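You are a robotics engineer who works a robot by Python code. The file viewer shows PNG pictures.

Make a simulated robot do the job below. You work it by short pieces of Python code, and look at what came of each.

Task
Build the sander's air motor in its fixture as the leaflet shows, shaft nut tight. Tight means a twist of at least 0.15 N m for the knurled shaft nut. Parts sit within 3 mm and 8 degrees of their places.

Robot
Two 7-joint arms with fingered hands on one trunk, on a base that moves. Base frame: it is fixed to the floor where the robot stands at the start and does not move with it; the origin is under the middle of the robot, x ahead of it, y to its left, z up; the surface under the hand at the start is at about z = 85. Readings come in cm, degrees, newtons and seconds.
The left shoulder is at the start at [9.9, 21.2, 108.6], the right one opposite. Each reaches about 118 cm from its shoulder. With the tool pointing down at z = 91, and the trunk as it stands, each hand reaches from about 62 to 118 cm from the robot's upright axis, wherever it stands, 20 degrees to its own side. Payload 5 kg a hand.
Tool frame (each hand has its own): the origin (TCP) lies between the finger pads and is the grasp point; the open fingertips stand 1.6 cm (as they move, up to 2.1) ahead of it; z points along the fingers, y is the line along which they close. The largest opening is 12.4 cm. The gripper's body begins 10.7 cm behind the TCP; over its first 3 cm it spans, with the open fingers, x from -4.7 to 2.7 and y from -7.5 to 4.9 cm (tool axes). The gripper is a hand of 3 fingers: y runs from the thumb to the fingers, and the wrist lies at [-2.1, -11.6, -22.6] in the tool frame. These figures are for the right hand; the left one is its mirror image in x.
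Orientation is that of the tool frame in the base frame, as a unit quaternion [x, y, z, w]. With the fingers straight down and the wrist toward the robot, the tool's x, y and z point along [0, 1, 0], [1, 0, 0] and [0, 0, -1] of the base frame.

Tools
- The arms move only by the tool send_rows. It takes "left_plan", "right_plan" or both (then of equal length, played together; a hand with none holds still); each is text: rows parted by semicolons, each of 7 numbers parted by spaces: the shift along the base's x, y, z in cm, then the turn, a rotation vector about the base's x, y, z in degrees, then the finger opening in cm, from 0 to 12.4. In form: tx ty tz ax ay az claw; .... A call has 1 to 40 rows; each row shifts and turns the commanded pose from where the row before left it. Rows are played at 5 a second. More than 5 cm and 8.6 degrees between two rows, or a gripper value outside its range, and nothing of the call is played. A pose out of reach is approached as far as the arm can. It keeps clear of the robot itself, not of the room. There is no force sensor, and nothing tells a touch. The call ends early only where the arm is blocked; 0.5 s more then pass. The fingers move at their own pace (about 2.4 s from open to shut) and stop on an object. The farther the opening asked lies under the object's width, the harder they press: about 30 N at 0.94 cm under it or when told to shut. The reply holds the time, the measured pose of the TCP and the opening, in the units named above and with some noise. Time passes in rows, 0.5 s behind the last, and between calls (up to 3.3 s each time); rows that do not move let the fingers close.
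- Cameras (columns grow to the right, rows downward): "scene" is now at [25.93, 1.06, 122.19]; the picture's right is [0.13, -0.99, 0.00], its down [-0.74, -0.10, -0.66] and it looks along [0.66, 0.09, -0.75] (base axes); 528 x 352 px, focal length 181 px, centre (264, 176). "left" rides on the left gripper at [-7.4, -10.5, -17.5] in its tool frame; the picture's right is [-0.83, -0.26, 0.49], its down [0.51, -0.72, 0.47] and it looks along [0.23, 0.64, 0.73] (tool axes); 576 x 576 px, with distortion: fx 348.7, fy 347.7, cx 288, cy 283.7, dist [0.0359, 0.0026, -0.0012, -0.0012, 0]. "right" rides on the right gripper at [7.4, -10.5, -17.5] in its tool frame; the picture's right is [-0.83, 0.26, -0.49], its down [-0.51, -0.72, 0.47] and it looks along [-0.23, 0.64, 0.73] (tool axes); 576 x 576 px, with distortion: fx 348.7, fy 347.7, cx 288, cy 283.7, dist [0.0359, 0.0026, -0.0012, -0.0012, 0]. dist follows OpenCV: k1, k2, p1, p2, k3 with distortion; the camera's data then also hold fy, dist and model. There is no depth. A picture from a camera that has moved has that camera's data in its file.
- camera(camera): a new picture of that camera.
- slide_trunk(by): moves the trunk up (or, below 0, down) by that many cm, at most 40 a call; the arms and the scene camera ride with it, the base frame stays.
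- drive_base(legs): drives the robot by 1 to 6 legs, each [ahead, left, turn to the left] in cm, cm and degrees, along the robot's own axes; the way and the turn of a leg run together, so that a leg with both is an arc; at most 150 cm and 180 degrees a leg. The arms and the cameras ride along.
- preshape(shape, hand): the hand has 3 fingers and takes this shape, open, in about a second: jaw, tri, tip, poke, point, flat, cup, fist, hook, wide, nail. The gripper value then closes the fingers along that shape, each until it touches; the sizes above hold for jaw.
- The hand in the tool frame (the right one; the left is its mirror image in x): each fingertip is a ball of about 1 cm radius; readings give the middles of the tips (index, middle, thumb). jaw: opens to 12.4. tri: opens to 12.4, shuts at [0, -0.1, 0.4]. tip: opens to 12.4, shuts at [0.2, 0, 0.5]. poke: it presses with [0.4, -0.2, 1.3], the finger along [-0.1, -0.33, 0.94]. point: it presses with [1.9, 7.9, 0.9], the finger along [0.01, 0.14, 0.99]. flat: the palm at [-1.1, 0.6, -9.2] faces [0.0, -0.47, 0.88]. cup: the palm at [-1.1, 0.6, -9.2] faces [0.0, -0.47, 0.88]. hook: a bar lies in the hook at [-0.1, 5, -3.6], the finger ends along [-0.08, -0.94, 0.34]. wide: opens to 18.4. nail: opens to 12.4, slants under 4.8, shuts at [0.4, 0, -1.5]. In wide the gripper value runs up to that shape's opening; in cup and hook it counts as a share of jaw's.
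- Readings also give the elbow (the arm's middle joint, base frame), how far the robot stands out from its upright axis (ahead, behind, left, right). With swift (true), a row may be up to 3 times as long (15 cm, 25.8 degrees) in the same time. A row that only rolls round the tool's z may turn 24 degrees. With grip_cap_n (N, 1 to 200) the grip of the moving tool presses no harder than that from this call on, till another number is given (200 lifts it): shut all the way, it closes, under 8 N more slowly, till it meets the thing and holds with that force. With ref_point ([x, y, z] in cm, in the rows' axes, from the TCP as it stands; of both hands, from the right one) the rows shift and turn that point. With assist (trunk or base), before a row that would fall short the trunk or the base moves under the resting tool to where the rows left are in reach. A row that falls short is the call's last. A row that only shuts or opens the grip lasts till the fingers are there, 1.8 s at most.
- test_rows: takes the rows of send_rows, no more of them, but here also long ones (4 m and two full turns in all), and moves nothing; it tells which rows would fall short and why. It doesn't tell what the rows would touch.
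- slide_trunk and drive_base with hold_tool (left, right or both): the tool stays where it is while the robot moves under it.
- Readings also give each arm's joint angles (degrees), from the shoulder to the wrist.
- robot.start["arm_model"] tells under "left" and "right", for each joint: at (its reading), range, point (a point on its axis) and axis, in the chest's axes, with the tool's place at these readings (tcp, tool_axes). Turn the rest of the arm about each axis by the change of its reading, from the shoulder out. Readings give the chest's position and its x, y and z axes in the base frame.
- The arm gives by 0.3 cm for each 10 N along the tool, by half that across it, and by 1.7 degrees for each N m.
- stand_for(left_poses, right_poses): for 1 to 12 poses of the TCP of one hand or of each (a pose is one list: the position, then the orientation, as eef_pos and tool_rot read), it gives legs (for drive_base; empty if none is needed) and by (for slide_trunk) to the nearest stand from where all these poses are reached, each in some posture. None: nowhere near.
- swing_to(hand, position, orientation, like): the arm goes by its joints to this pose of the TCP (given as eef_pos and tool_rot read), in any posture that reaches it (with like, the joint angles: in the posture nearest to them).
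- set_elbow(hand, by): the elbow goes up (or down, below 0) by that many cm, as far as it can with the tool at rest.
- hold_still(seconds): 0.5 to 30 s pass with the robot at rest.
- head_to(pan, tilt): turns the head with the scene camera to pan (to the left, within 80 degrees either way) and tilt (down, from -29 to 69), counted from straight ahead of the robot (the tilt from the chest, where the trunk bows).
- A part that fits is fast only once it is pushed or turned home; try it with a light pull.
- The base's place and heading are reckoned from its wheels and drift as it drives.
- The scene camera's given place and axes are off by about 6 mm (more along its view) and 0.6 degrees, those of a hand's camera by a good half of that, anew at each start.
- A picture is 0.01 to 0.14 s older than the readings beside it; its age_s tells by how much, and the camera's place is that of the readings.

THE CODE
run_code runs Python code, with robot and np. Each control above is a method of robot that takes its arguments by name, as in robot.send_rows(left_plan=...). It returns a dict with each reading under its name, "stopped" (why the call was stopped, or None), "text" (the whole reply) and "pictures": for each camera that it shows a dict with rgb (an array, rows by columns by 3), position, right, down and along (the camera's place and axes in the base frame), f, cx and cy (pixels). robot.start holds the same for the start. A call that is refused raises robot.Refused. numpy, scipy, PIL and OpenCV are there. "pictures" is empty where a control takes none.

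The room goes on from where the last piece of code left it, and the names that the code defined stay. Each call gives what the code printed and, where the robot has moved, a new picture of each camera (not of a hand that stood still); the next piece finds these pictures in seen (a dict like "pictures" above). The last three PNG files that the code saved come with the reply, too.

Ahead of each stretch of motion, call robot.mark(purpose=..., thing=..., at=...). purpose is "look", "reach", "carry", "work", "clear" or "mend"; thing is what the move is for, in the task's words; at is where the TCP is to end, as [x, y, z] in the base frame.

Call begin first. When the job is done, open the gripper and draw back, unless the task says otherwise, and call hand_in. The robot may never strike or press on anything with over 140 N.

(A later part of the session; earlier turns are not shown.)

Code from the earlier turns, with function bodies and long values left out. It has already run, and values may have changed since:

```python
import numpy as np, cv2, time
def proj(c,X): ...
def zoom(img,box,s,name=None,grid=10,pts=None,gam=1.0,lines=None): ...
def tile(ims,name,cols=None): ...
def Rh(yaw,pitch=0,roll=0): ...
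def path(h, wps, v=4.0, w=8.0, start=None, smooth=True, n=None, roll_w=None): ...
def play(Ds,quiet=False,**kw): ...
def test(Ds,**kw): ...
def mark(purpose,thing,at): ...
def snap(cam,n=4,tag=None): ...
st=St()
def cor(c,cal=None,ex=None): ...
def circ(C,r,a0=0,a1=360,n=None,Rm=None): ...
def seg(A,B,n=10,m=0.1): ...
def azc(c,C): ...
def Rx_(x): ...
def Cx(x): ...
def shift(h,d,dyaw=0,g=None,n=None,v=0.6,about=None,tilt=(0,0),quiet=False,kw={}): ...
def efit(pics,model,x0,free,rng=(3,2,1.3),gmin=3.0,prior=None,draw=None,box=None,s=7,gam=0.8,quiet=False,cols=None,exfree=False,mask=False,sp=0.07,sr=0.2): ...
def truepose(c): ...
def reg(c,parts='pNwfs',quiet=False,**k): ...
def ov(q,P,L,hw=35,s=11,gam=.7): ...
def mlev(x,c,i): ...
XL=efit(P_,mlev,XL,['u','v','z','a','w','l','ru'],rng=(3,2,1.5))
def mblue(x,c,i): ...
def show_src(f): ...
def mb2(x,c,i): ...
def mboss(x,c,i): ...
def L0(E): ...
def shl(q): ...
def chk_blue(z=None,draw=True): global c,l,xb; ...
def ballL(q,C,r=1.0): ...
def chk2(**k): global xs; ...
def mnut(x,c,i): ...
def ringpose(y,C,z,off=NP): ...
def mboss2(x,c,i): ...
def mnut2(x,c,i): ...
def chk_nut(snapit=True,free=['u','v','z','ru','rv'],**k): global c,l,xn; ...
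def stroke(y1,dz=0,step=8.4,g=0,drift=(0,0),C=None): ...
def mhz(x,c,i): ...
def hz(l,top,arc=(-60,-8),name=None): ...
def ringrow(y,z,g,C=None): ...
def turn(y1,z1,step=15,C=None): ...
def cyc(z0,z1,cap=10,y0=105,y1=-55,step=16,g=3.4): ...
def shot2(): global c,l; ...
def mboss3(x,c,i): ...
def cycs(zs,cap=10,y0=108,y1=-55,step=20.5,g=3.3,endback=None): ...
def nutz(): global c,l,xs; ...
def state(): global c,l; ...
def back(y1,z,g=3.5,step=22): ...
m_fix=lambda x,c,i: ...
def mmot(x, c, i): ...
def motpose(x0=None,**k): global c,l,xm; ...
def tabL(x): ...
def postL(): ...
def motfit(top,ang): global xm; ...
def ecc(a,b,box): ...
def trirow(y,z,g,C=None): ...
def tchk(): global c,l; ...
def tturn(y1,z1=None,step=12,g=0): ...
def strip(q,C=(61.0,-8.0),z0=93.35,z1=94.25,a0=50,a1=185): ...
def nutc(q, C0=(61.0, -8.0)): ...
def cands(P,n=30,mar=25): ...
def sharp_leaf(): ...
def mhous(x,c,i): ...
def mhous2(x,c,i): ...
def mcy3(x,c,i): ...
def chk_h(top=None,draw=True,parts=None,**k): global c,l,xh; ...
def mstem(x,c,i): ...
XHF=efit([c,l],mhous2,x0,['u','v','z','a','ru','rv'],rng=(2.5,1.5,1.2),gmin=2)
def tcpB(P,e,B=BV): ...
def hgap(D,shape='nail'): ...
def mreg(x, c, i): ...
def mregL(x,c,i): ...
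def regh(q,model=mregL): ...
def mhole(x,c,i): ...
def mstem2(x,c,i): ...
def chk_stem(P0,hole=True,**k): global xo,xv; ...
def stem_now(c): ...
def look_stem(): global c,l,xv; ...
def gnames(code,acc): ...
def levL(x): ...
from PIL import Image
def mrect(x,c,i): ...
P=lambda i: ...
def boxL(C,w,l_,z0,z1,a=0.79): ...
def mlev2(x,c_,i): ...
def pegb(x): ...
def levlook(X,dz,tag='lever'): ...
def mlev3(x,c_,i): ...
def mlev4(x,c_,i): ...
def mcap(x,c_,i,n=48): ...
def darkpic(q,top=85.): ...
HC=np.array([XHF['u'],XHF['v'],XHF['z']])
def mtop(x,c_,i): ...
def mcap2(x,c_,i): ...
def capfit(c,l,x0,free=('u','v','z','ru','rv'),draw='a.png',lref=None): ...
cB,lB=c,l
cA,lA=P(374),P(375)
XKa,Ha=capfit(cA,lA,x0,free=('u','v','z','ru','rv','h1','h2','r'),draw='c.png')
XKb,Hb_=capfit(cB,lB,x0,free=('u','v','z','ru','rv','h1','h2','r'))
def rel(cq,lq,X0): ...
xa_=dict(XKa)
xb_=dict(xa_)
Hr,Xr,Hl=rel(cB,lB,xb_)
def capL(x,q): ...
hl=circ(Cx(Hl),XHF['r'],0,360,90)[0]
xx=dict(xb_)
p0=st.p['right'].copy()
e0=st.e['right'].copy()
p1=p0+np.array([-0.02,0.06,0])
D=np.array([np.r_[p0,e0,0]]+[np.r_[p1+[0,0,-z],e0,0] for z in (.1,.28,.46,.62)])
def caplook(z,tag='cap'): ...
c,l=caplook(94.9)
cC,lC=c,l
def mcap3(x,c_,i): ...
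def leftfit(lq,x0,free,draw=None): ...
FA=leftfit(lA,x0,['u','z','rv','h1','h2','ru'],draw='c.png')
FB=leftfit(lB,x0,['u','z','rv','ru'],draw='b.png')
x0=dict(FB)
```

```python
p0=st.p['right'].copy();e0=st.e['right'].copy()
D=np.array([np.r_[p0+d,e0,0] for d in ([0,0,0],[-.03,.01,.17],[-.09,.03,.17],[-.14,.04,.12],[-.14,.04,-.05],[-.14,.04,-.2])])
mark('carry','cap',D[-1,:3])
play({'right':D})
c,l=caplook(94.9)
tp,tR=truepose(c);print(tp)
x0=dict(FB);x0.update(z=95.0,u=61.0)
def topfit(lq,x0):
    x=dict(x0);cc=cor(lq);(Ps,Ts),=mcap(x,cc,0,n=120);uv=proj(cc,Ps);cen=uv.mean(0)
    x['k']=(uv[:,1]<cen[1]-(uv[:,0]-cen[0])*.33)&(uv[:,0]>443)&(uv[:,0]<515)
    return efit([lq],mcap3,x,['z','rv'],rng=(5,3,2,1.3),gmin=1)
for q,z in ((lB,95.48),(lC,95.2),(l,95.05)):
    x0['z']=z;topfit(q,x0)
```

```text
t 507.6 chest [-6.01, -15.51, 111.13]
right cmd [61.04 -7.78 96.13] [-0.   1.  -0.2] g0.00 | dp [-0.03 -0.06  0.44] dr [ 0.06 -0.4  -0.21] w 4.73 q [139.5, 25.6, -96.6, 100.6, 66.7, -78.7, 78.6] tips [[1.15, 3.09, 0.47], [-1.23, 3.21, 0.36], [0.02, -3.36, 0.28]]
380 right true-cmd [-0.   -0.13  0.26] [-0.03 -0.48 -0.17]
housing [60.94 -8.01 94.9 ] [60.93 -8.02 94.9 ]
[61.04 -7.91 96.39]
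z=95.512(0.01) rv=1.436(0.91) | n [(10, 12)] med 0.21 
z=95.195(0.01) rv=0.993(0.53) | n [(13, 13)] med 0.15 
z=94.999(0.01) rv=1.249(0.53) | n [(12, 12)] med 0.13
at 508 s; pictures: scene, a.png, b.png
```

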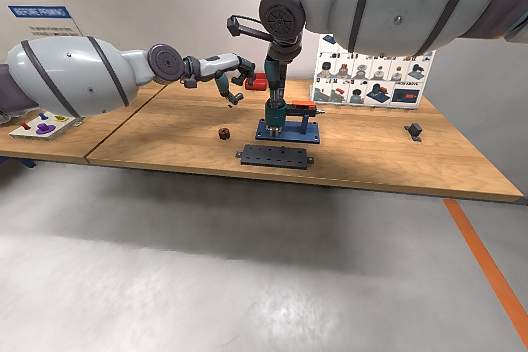

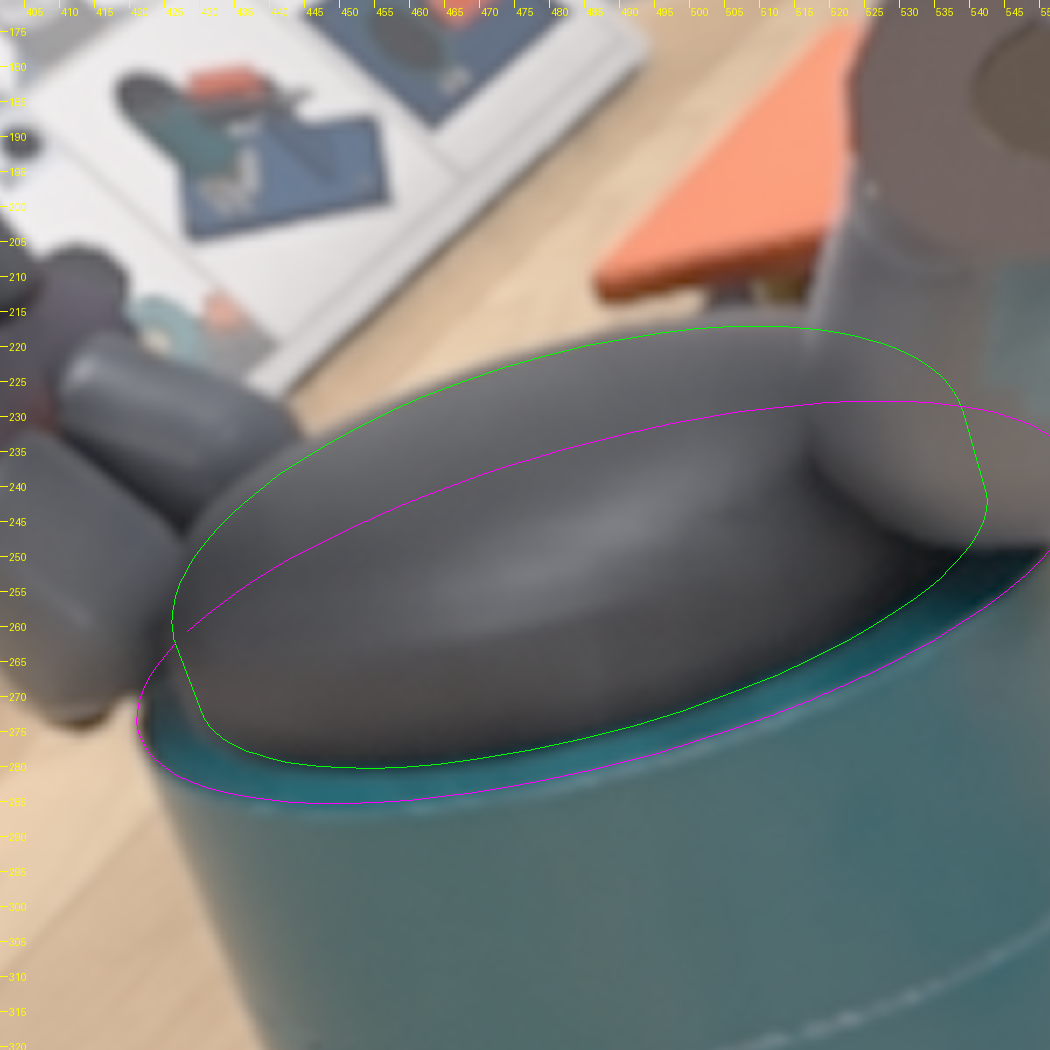

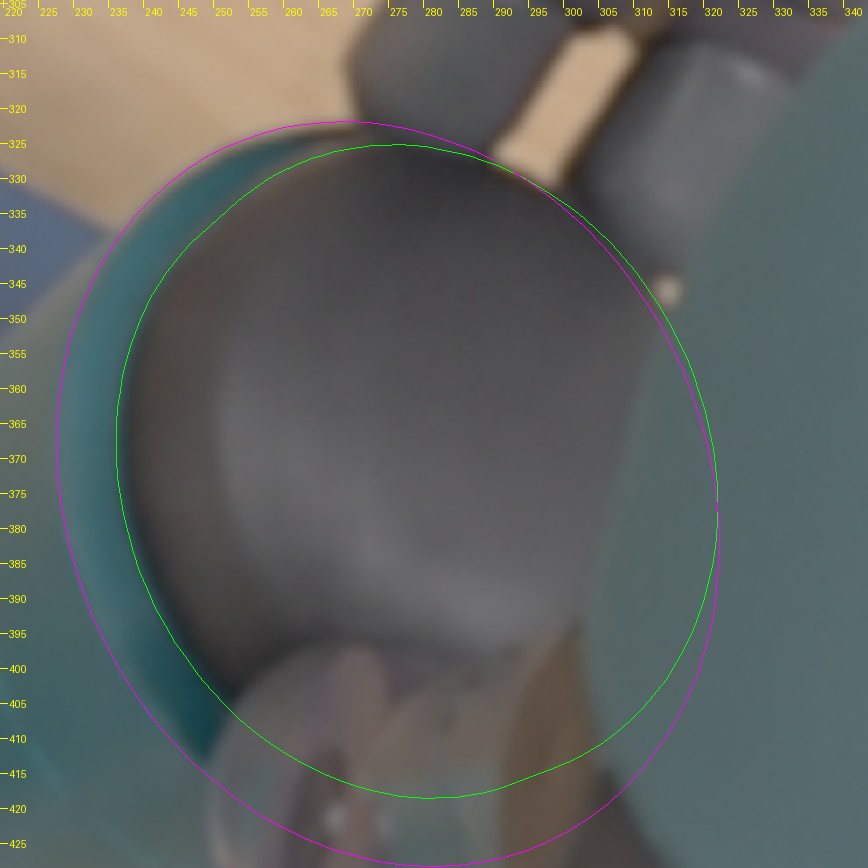

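```python
cD,lD=c,l
p0=st.p['right'].copy();e0=st.e['right'].copy()
POKE=np.array([0.4,-0.2,1.3])
pk=np.array([XHF['u']+0.1,XHF['v']+0.1,96.55])-Rh(0,0,0)@POKE;print(pk)
pUp=np.array([pk[0],pk[1],99.9])
mark('clear','cap',pUp)
D=np.array([np.r_[p0,e0,0],np.r_[p0+[0,0,.25],e0,7.0],np.r_[p0+[0,0,.4],e0,7.0],np.r_[p0+[0,0,.6],e0,7.0],np.r_[p0+[0,0,1.4],e0,8.0],np.r_[(p0+pUp)/2+[0,0,.9],e0/2,9.0],np.r_[pUp,np.zeros(3),10.0]])
play({'right':D})
mark('reach','cap',pk)
r=robot.preshape(shape='poke',hand='right');st.rd=r
print(r['text'][:1500])
c=snap('right',4,'cap free');l=snap('left',6,'cap free');regh(c);l['ex']=P(369)['ex'].copy()
ov(l,HC+np.array([0,0,2.0]),[],hw=85,s=6,gam=.55).save('a.png')
```

```text
[61.29 -8.32 97.85]
t 509.3 chest [-5.96, -15.49, 111.16]
right cmd [61.29 -8.32 99.9 ] [0. 0. 0.] g10.00 | dp [-0.13  0.04 -0.26] dr [ 0.   0.  -0.3] w 8.45 q [141.3, 26.1, -95.3, 100.1, 68.3, -79.6, 77.0] tips [[1.29, 5.21, 0.51], [-1.19, 5.17, 0.46], [-0.02, -5.32, 0.38]]
t: 511.0
left_eef_pos: [63.68, 25.8, 94.76]
left_tool_rot: [0.792, 0.528, 0.111, 0.284]
left_gripper_width: 3.41
left_shape: nail
left_fingertips: [[-0.35, 2.82, -1.43], [1.3, -0.31, -5.73], [-0.34, -2.9, -1.65]]
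left_joint angles: [124.4, 57.3, -93.0, 98.0, 111.8, -15.4, -16.7]
left_elbow: [2.62, 51.21, 109.12]
right_eef_pos: [60.28, 13.13, 99.65]
right_tool_rot: [0.576, 0.818, 0.001, 0.002]
right_gripper_width: 0.0
right_shape: poke
right_fingertips: [[0.41, 0.74, 0.64], [-1.23, -0.47, -5.39], [1.52, -0.14, -4.41]]
right_joint angles: [141.3, 26.1, -95.3, 100.1, 68.3, -79.6, 77.0]
right_elbow: [49.11, -36.92, 121.91]
trunk travel left (down, up): [-28.9, 27.5]
robot x, y, heading: [-13.34, -18.04, 19.8]
stands out: [92.1, 29.5, 67.7, 46.6]
chest position: [-5.98, -15.49, 111.17]
chest axes: [[0.7657, 0.2772, -0.5804], [-0.3404, 0.9403, 0.0], [0.5457, 0.1976, 0.8143]]
head pan, tilt: [7.4, 48.6]
382 right true-cmd [-0.04 -0.04 -0.25] [-0.29  0.01 -0.14]
at 511 s; pictures: scene, right, a.png
```

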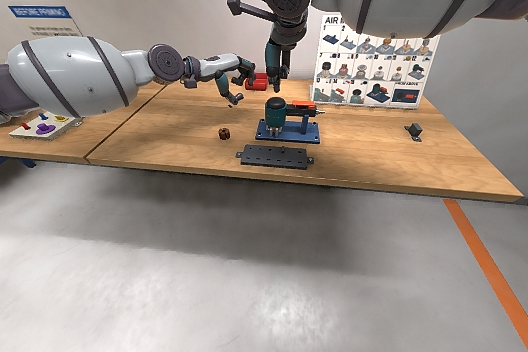

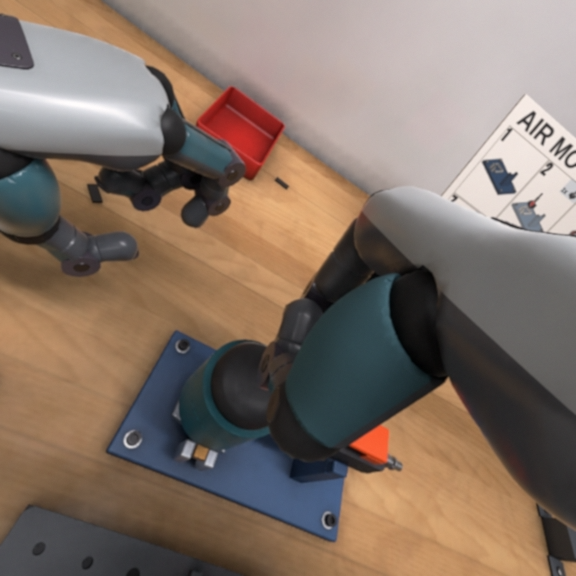

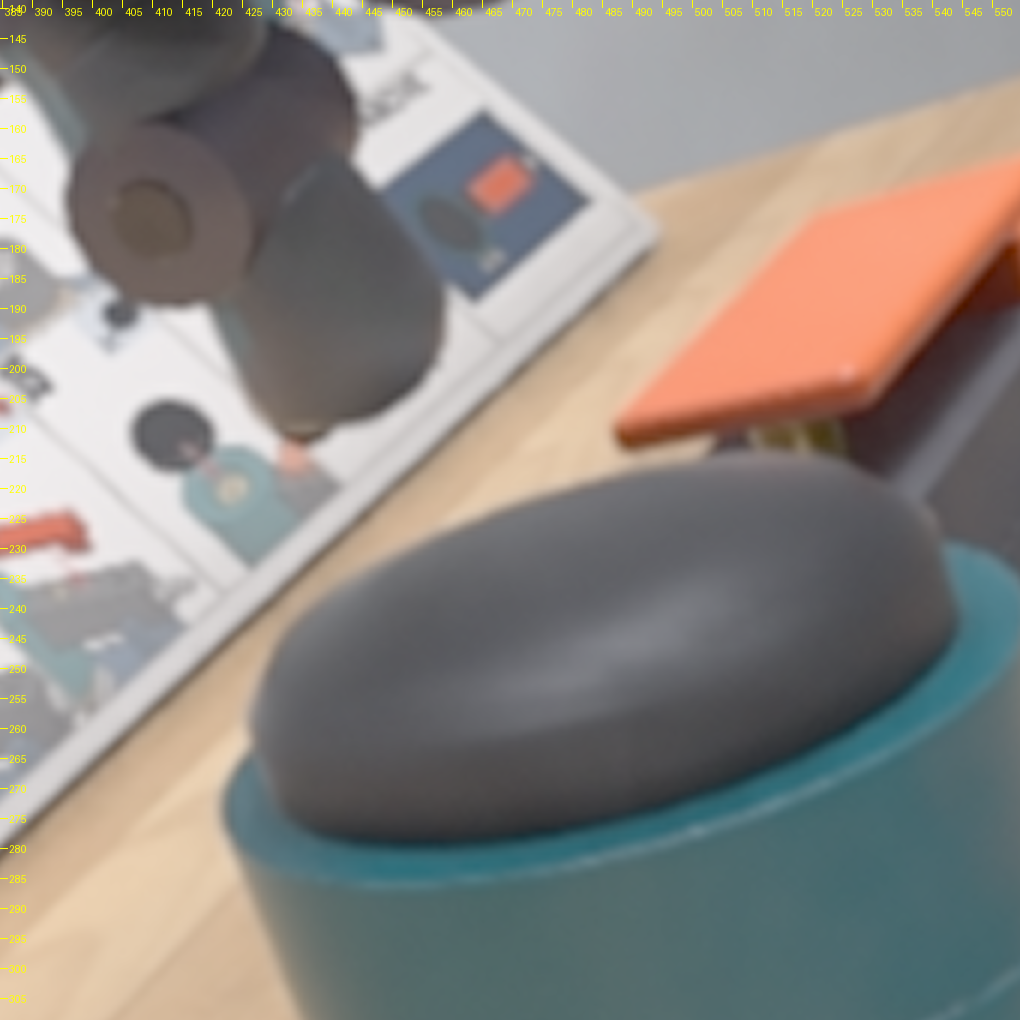

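```python
cE,lE=c,l
def mcap4(x,c_,i):
    (Ps,Ts),=mcap(x,c_,i,n=72);return [(Ps,Ts)]
x0=dict(FB);x0.update(u=60.97,v=-8.02,z=94.95,ru=0,rv=0,r=2.85,h1=.7,h2=.9)
FE=efit([lE],mcap4,x0,['u','z','r','h1','h2','rv'],rng=(3,2,1.3),gmin=1.5,draw='b.png',s=6)
st.g['right']=0.0
top=FE['z']+FE['h1']+FE['h2'];print('top',top)
pk=np.array([60.1,-8.38,top+1.65+0.25])
mark('work','cap',pk-np.array([0,0,.7]))
p0=st.p['right'].copy()
D=np.array([np.r_[p,np.zeros(3),0] for p in (p0,(p0+pk)/2+[-.1,0,.2],pk+[0,0,.45],pk+[0,0,.15],pk+[0,0,-.1],pk+[0,0,-.35],pk+[0,0,-.55],pk+[0,0,-.7])])
play({'right':D})
c=snap('right',4,'cap press');l=snap('left',6,'cap press');regh(c);l['ex']=P(369)['ex'].copy()
tile([ov(q,HC+np.array([0,0,1.2]),[],hw=80,s=3.6,gam=.55) for q in (lE,l)],'a.png',2)
```

```text
u=60.913(0.01) z=94.889(0.01) r=2.879(0.01) h1=0.747(0.03) h2=1.047(0.05) rv=0.324(0.21) | n [(72, 72)] med 0.14 
top 96.6833747538963
t 512.7 chest [-5.88, -15.45, 110.23]
right cmd [60.1  -8.38 97.88] [0. 0. 0.] g0.00 | dp [-0.1  -0.07  0.17] dr [ 0.1  -0.35 -0.37] w 0.0 q [141.3, 26.9, -95.1, 102.7, 67.4, -80.3, 78.9] tips [[0.33, 0.11, 0.39], [-1.32, -0.4, -5.71], [0.94, -0.4, -4.97]]
384 right true-cmd [-0.06 -0.11  0.13] [-0.33 -0.06  0.03]
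at 513 s; pictures: scene, right, b.png, a.png
```

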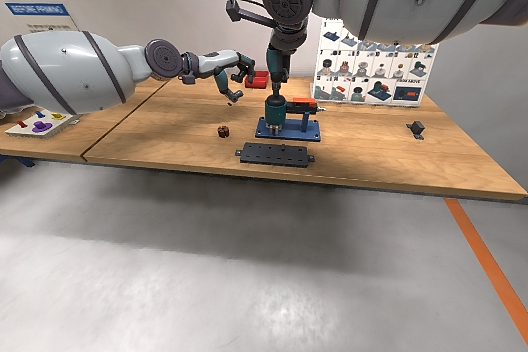

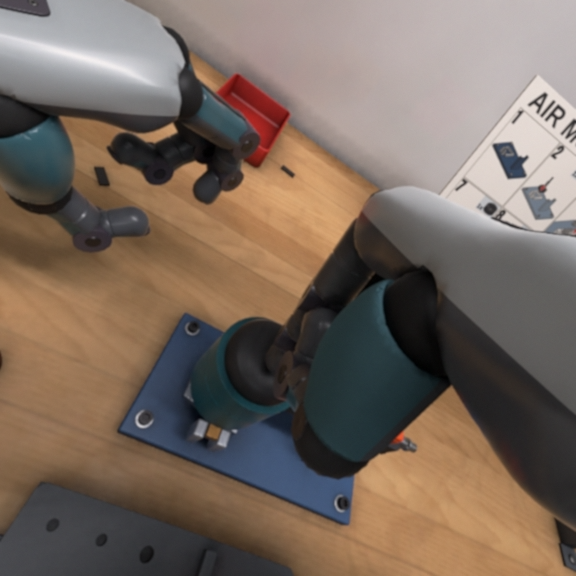

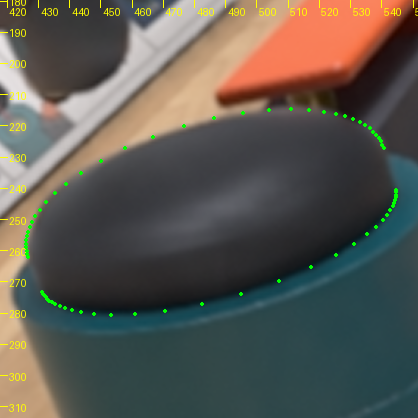

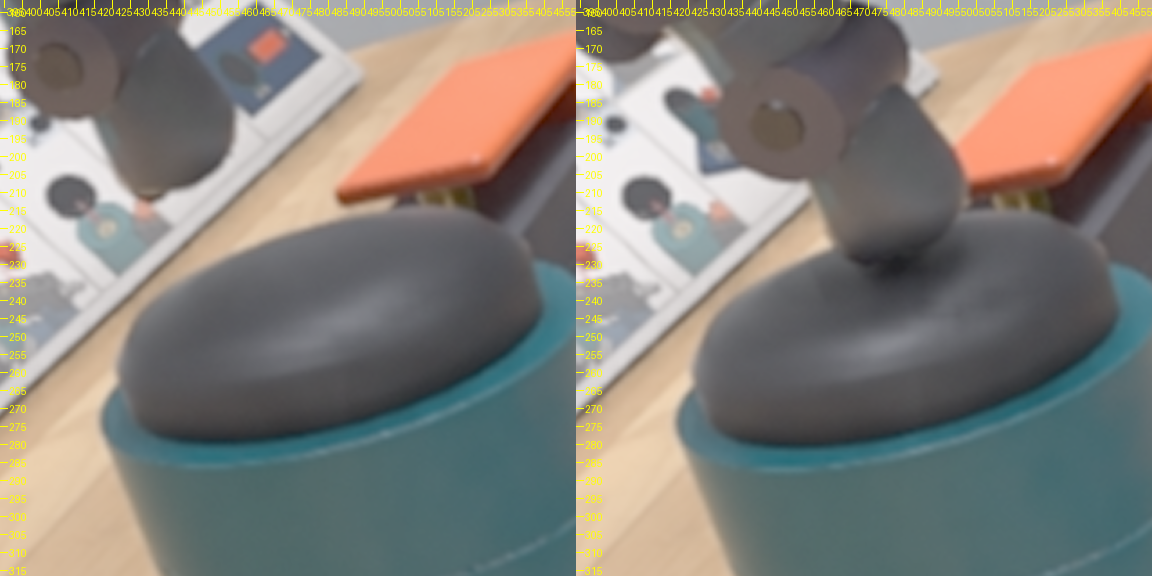

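```python
cF,lF=c,l
mark('work','cap',st.p['right']+np.array([0,0,-.3]))
shift('right',(0,0,-.3),n=2)
c=snap('right',4,'cap press');l=snap('left',6,'cap press');regh(c);l['ex']=P(369)['ex'].copy()
def mcap5(x,c_,i):
    (Ps,Ts),=mcap(x,c_,i,n=72);uv=proj(c_,Ps);k=~((uv[:,0]>455)&(uv[:,0]<503)&(uv[:,1]<240));return [(Ps[k],Ts[k])]
for q in (lE,lF,l):
    a=efit([q],mcap5,FE,['u','z'],rng=(3,2,1.3),gmin=1.5,quiet=True)
    b=efit([q],mtop,dict(u=XHF['u'],v=XHF['v'],z=94.87,a=0,ru=0,rv=0),['u','z'],rng=(2,1.3),gmin=2,quiet=True)
    print(q['id'],Cx(a),Cx(b),Cx(a)-Cx(b))
tile([ov(q,HC+np.array([0,0,1.2]),[],hw=80,s=3.6,gam=.55) for q in (lF,l)],'a.png',2)
```

```text
t 513.3 chest [-5.91, -15.45, 110.24]
right cmd [60.1  -8.38 97.58] [0. 0. 0.] g0.00 | dp [-0.07 -0.07  0.45] dr [ 0.26 -0.38 -0.37] w 0.0 q [141.2, 27.0, -95.0, 102.8, 67.2, -80.2, 79.0] tips [[0.33, 0.11, 0.39], [-1.32, -0.4, -5.71], [0.75, -0.41, -4.92]]
386 right true-cmd [-0.01 -0.12  0.39] [-0.35 -0.1   0.08]
383 [60.91 -8.02 94.89] [60.95 -8.02 94.9 ] [-0.04 -0.   -0.01]
385 [60.89 -8.02 94.86] [60.95 -8.02 94.89] [-0.06 -0.   -0.03]
Traceback (most recent call last):
  File "code363", line 8, in <module>
    a=efit([q],mcap5,FE,['u','z'],rng=(3,2,1.3),gmin=1.5,quiet=True)
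ValueError: operands could not be broadcast together with shapes (67,2) (66,2)
at 513 s; pictures: scene
```

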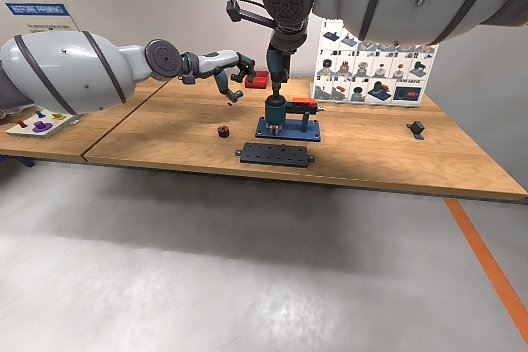

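```python
pr=st.p['right'].copy();pl_=st.p['left'].copy();el=st.e['left'].copy()
pRe=np.array([53.0,-21.0,104.0]);pLe=pl_+np.array([-2.0,7.0,5.5])
Dr=path('right',[(pr+np.array([0,0,1.2]),np.zeros(3),0),(pr+np.array([-.8,-1.2,4.2]),np.zeros(3),0),(pRe,np.zeros(3),12.4)],n=11)
n=len(Dr);s=np.clip(np.linspace(0,1,n),0,1);s=s*s*(3-2*s)
Dl=np.array([np.r_[pl_+(pLe-pl_)*k,el,3.5+(12.4-3.5)*k] for k in s])
print(np.round(Dr,2));print(test({'right':Dr,'left':Dl}))
mark('clear','cap',pRe)
play({'right':Dr,'left':Dl})
r=robot.preshape(shape='jaw',hand='right');st.rd=r;st.g['right']=12.4
c=snap('right',4,'final');l=snap('left',4,'final');sc=snap('scene',4,'final')
regh(c)
Image.fromarray(np.clip(c['rgb'],0,255).astype(np.uint8)).resize((1152,1152),Image.LANCZOS).save('a.png')
Image.fromarray(np.clip(l['rgb'],0,255).astype(np.uint8)).resize((1152,1152),Image.LANCZOS).save('b.png')
```

```text
[[ 60.1   -8.38  97.58   0.     0.     0.     0.  ]
 [ 60.1   -8.38  98.42   0.     0.     0.     0.  ]
 [ 59.81  -8.81  99.87   0.     0.     0.     0.  ]
 [ 59.37  -9.48 101.54   0.     0.     0.     0.  ]
 [ 58.55 -10.94 102.05   0.     0.     0.     1.48]
 [ 57.67 -12.54 102.36   0.     0.     0.     3.21]
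 [ 56.79 -14.13 102.67   0.     0.     0.     4.94]
 [ 55.91 -15.73 102.98   0.     0.     0.     6.68]
 [ 55.03 -17.33 103.29   0.     0.     0.     8.41]
 [ 54.15 -18.92 103.6    0.     0.     0.    10.15]
 [ 53.4  -20.28 103.86   0.     0.     0.    11.62]
 [ 53.   -21.   104.     0.     0.     0.    12.4 ]]
every row is in reach
left fingertips at the last pose, as now bent (base frame): [[60.6, 31.1, 102.6], [56.8, 34.9, 104.2], [56.2, 32.8, 99.6]]
right fingertips at the last pose, as now bent (base frame): [[56.9, -1.2, 103.5], [57.0, -3.0, 109.6], [56.3, -1.0, 108.9]]
t 516.0 chest [-6.04, -15.33, 110.82]
right cmd [ 53. -21. 104.] [0. 0. 0.] g12.40 | dp [-0.07  0.05  0.09] dr [ 0.04 -0.25 -0.21] w 0.0 q [145.9, 43.7, -92.2, 116.9, 72.8, -83.4, 74.6] tips [[0.33, 0.11, 0.39], [-1.32, -0.4, -5.71], [0.75, -0.41, -4.92]]
left cmd [ 66.42   9.71 100.15] [-39.71 -34.41  -8.87] g12.40 | dp [ 0.27 -0.15 -0.17] dr [-0.07  0.11 -0.1 ] w 9.68 q [123.3, 63.9, -84.8, 98.6, 118.9, -24.8, -23.3] tips [[0.04, 5.84, 0.48], [1.3, -0.31, -5.73], [-0.19, -5.8, 0.35]]
388 right true-cmd [-0.2  -0.04  0.08] [-0.26 -0.03 -0.04]
at 518 s; pictures: scene, right, left, a.png, b.png
```

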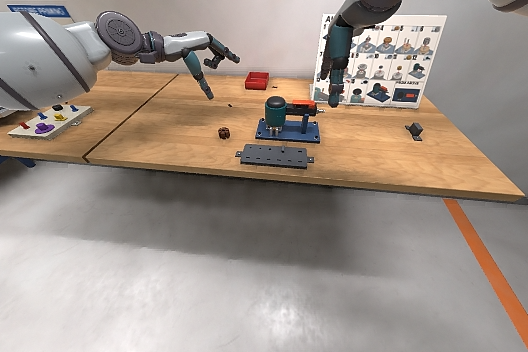

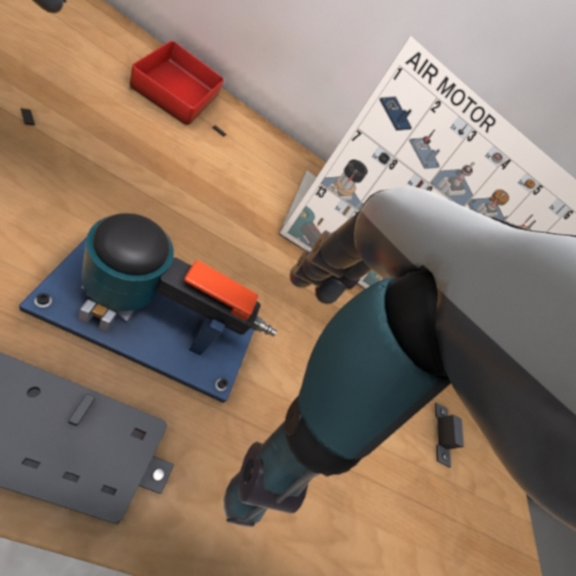

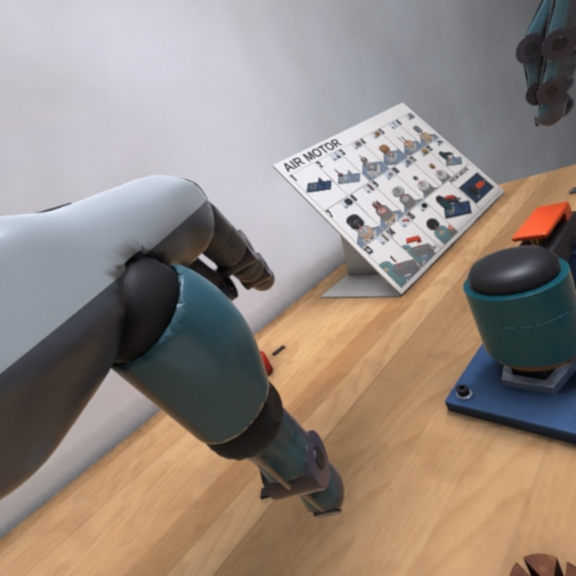

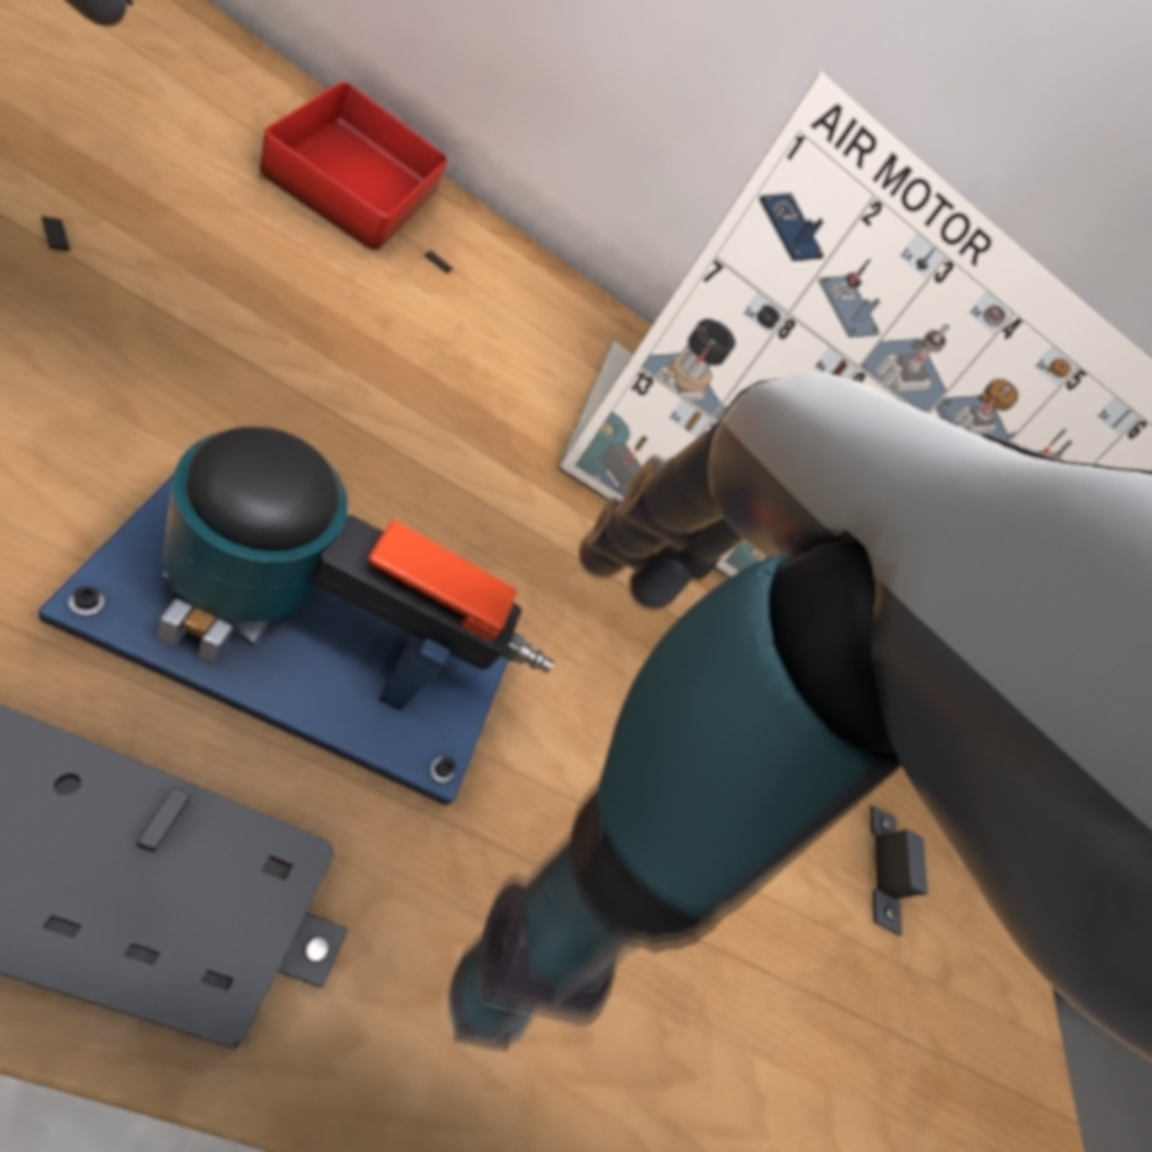

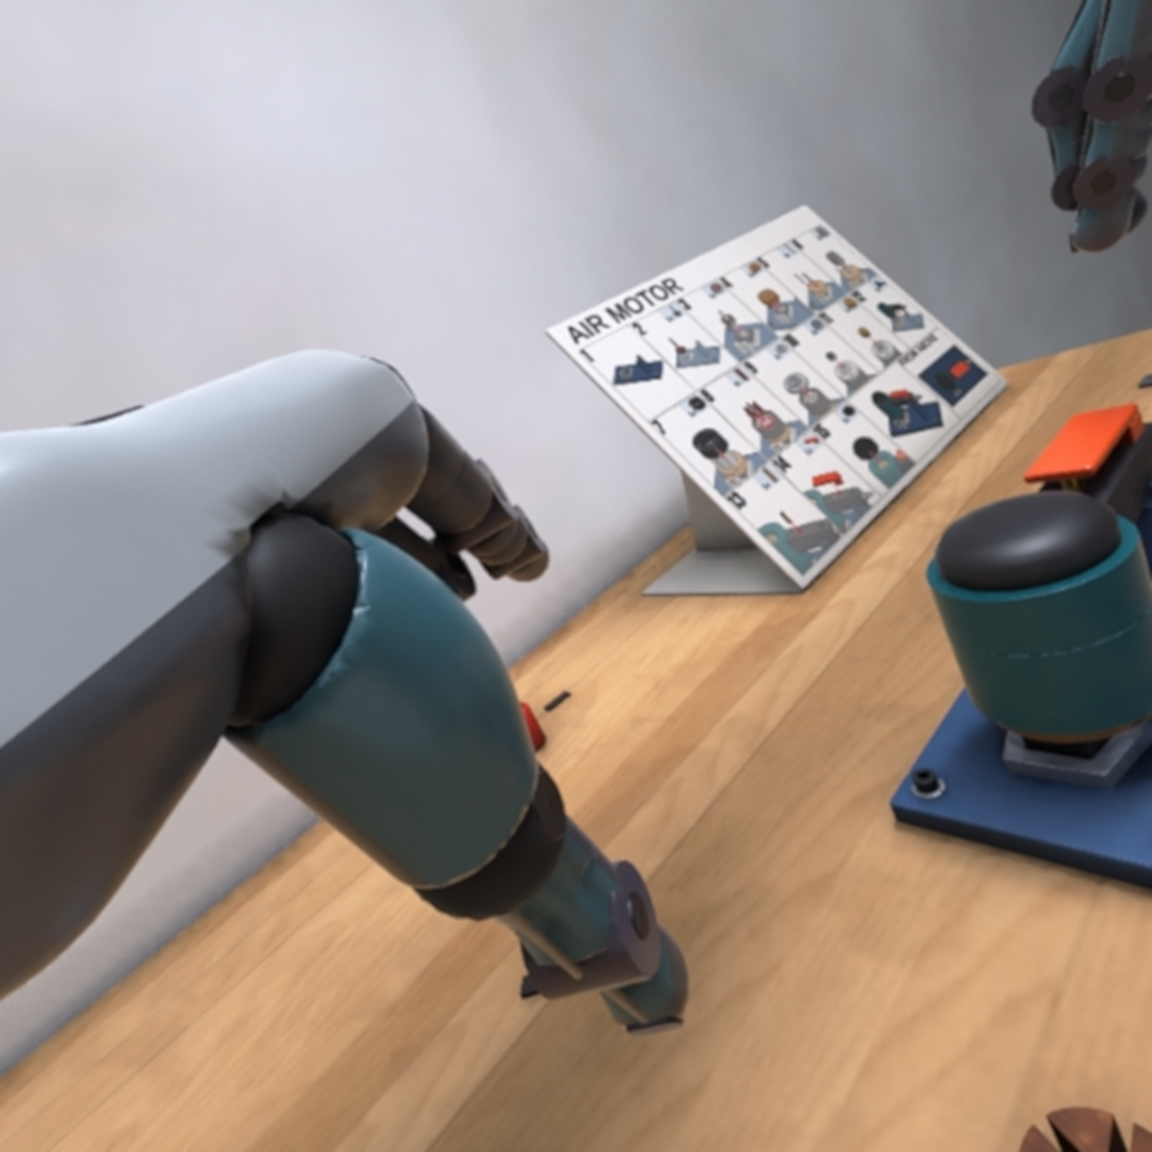

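```python
c['ex']=np.zeros(6);reg(c,'pNwft')
def mtop2(x,c_,i):
    C=Cx(x);Rm=Rx_(x);az=azc(c_,C);r=XHF['r'];cam=np.array(c_['position']);ta=np.degrees(np.arccos(r/np.linalg.norm((cam-C)[:2])))
    out=[circ(C,r,az-125,az+125,40)]
    for s in (-1,1):
        a=np.radians(az+s*ta);q=r*np.array([np.cos(a),np.sin(a),0]);out.append(seg(C+Rm@(q+[0,0,-.3]),C+Rm@(q+[0,0,-5.5]),10,.05))
    return out
Hf=efit([c],mtop2,dict(u=XHF['u'],v=XHF['v'],z=94.88,a=0,ru=0,rv=0),['u','v'],rng=(3,2,1.3),gmin=2)
x0=dict(FE);x0.update(u=Hf['u'],v=Hf['v'],rv=0)
Cf=efit([c],mcap4,x0,['u','v'],rng=(3,2,1.3),gmin=1.5)
Lf=efit([c],mlev,dict(XL,u=61.12,v=-16.28,z=95.95,a=.8,w=2.4),['u','v','a'],rng=(3,2,1.3),gmin=2)
L=[capL(Cf,c),circ(Cx(Hf),XHF['r'],0,360,90)[0]]+levL(Lf)
ov(c,[61,-12,92],L,hw=125,s=4,gam=.7).save('a.png')
zoom(P(340),(395,140,505,215),9,grid=0,gam=.9).save('b.png')
s0=[q for q in st.pics if q['cam']=='scene']
zoom(sc,(200,55,440,185),5,grid=0).save('c.png')
```

```text
reg 388 right score 128 true-cmd [-0.27  0.03  0.11] [-0.33 -0.19 -0.18]
u=60.970(0.01) v=-7.941(0.01) | n [(55, 60)] med 0.22 
u=60.954(0.01) v=-7.936(0.01) | n [(72, 72)] med 0.22 
u=61.071(0.01) v=-16.259(0.01) a=0.488(0.29) | n [(56, 56)] med 0.25
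at 518 s; pictures: a.png, b.png, c.png
```

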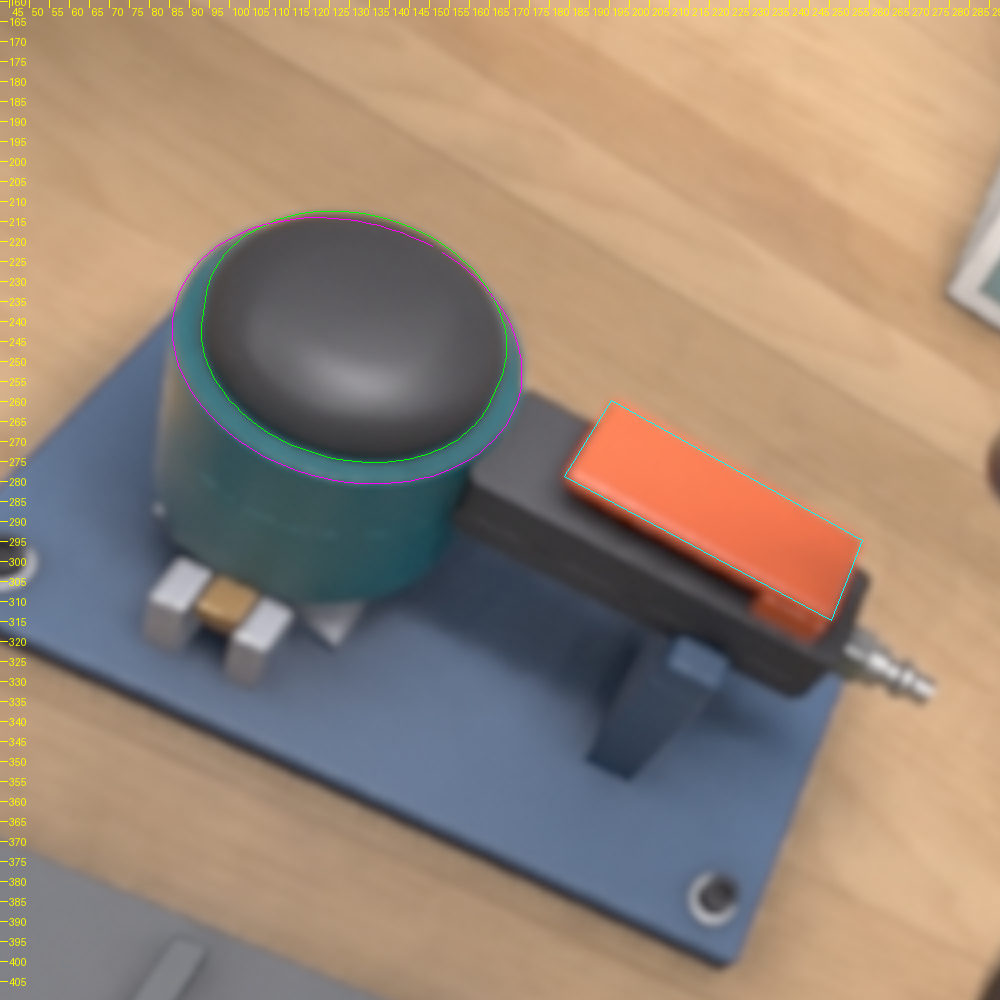

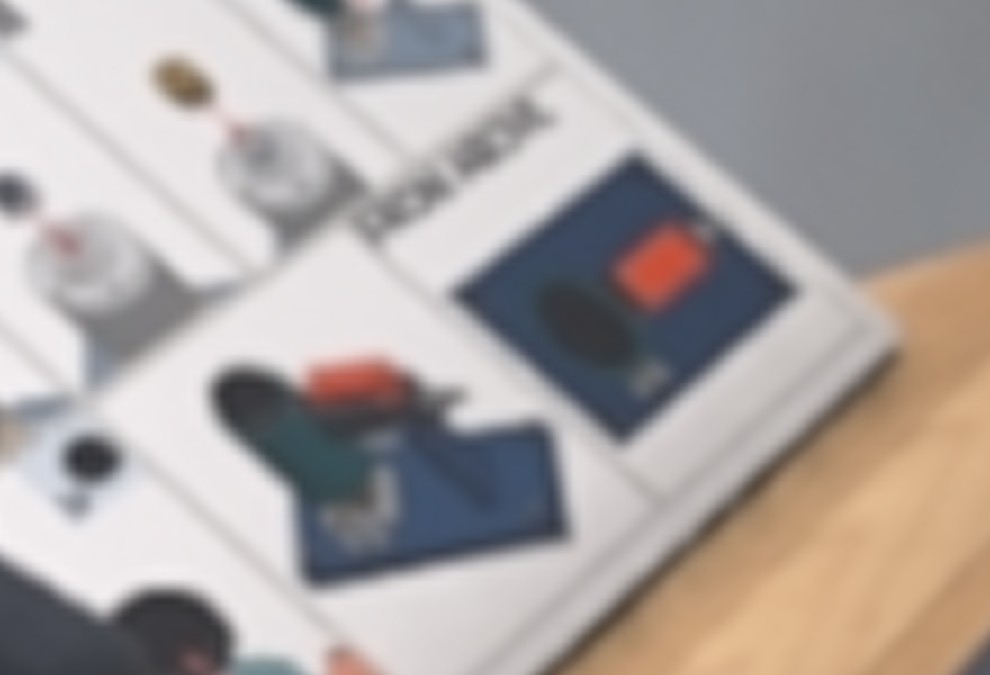

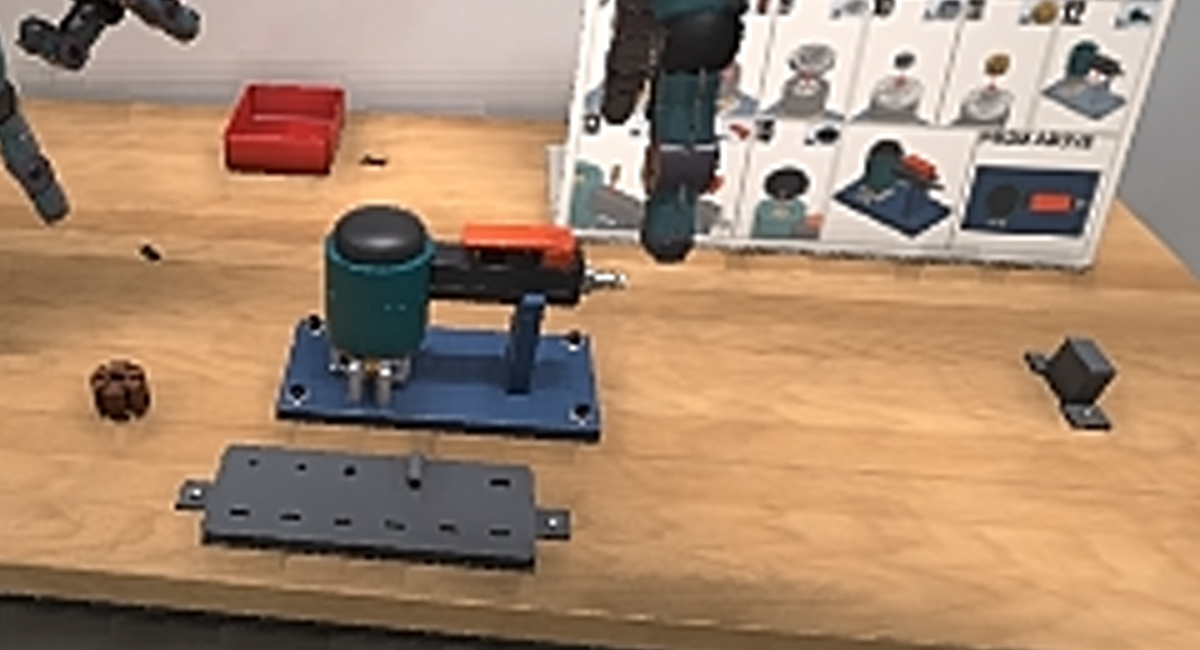

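Request:
hand_in()

```text
Handed in.
```

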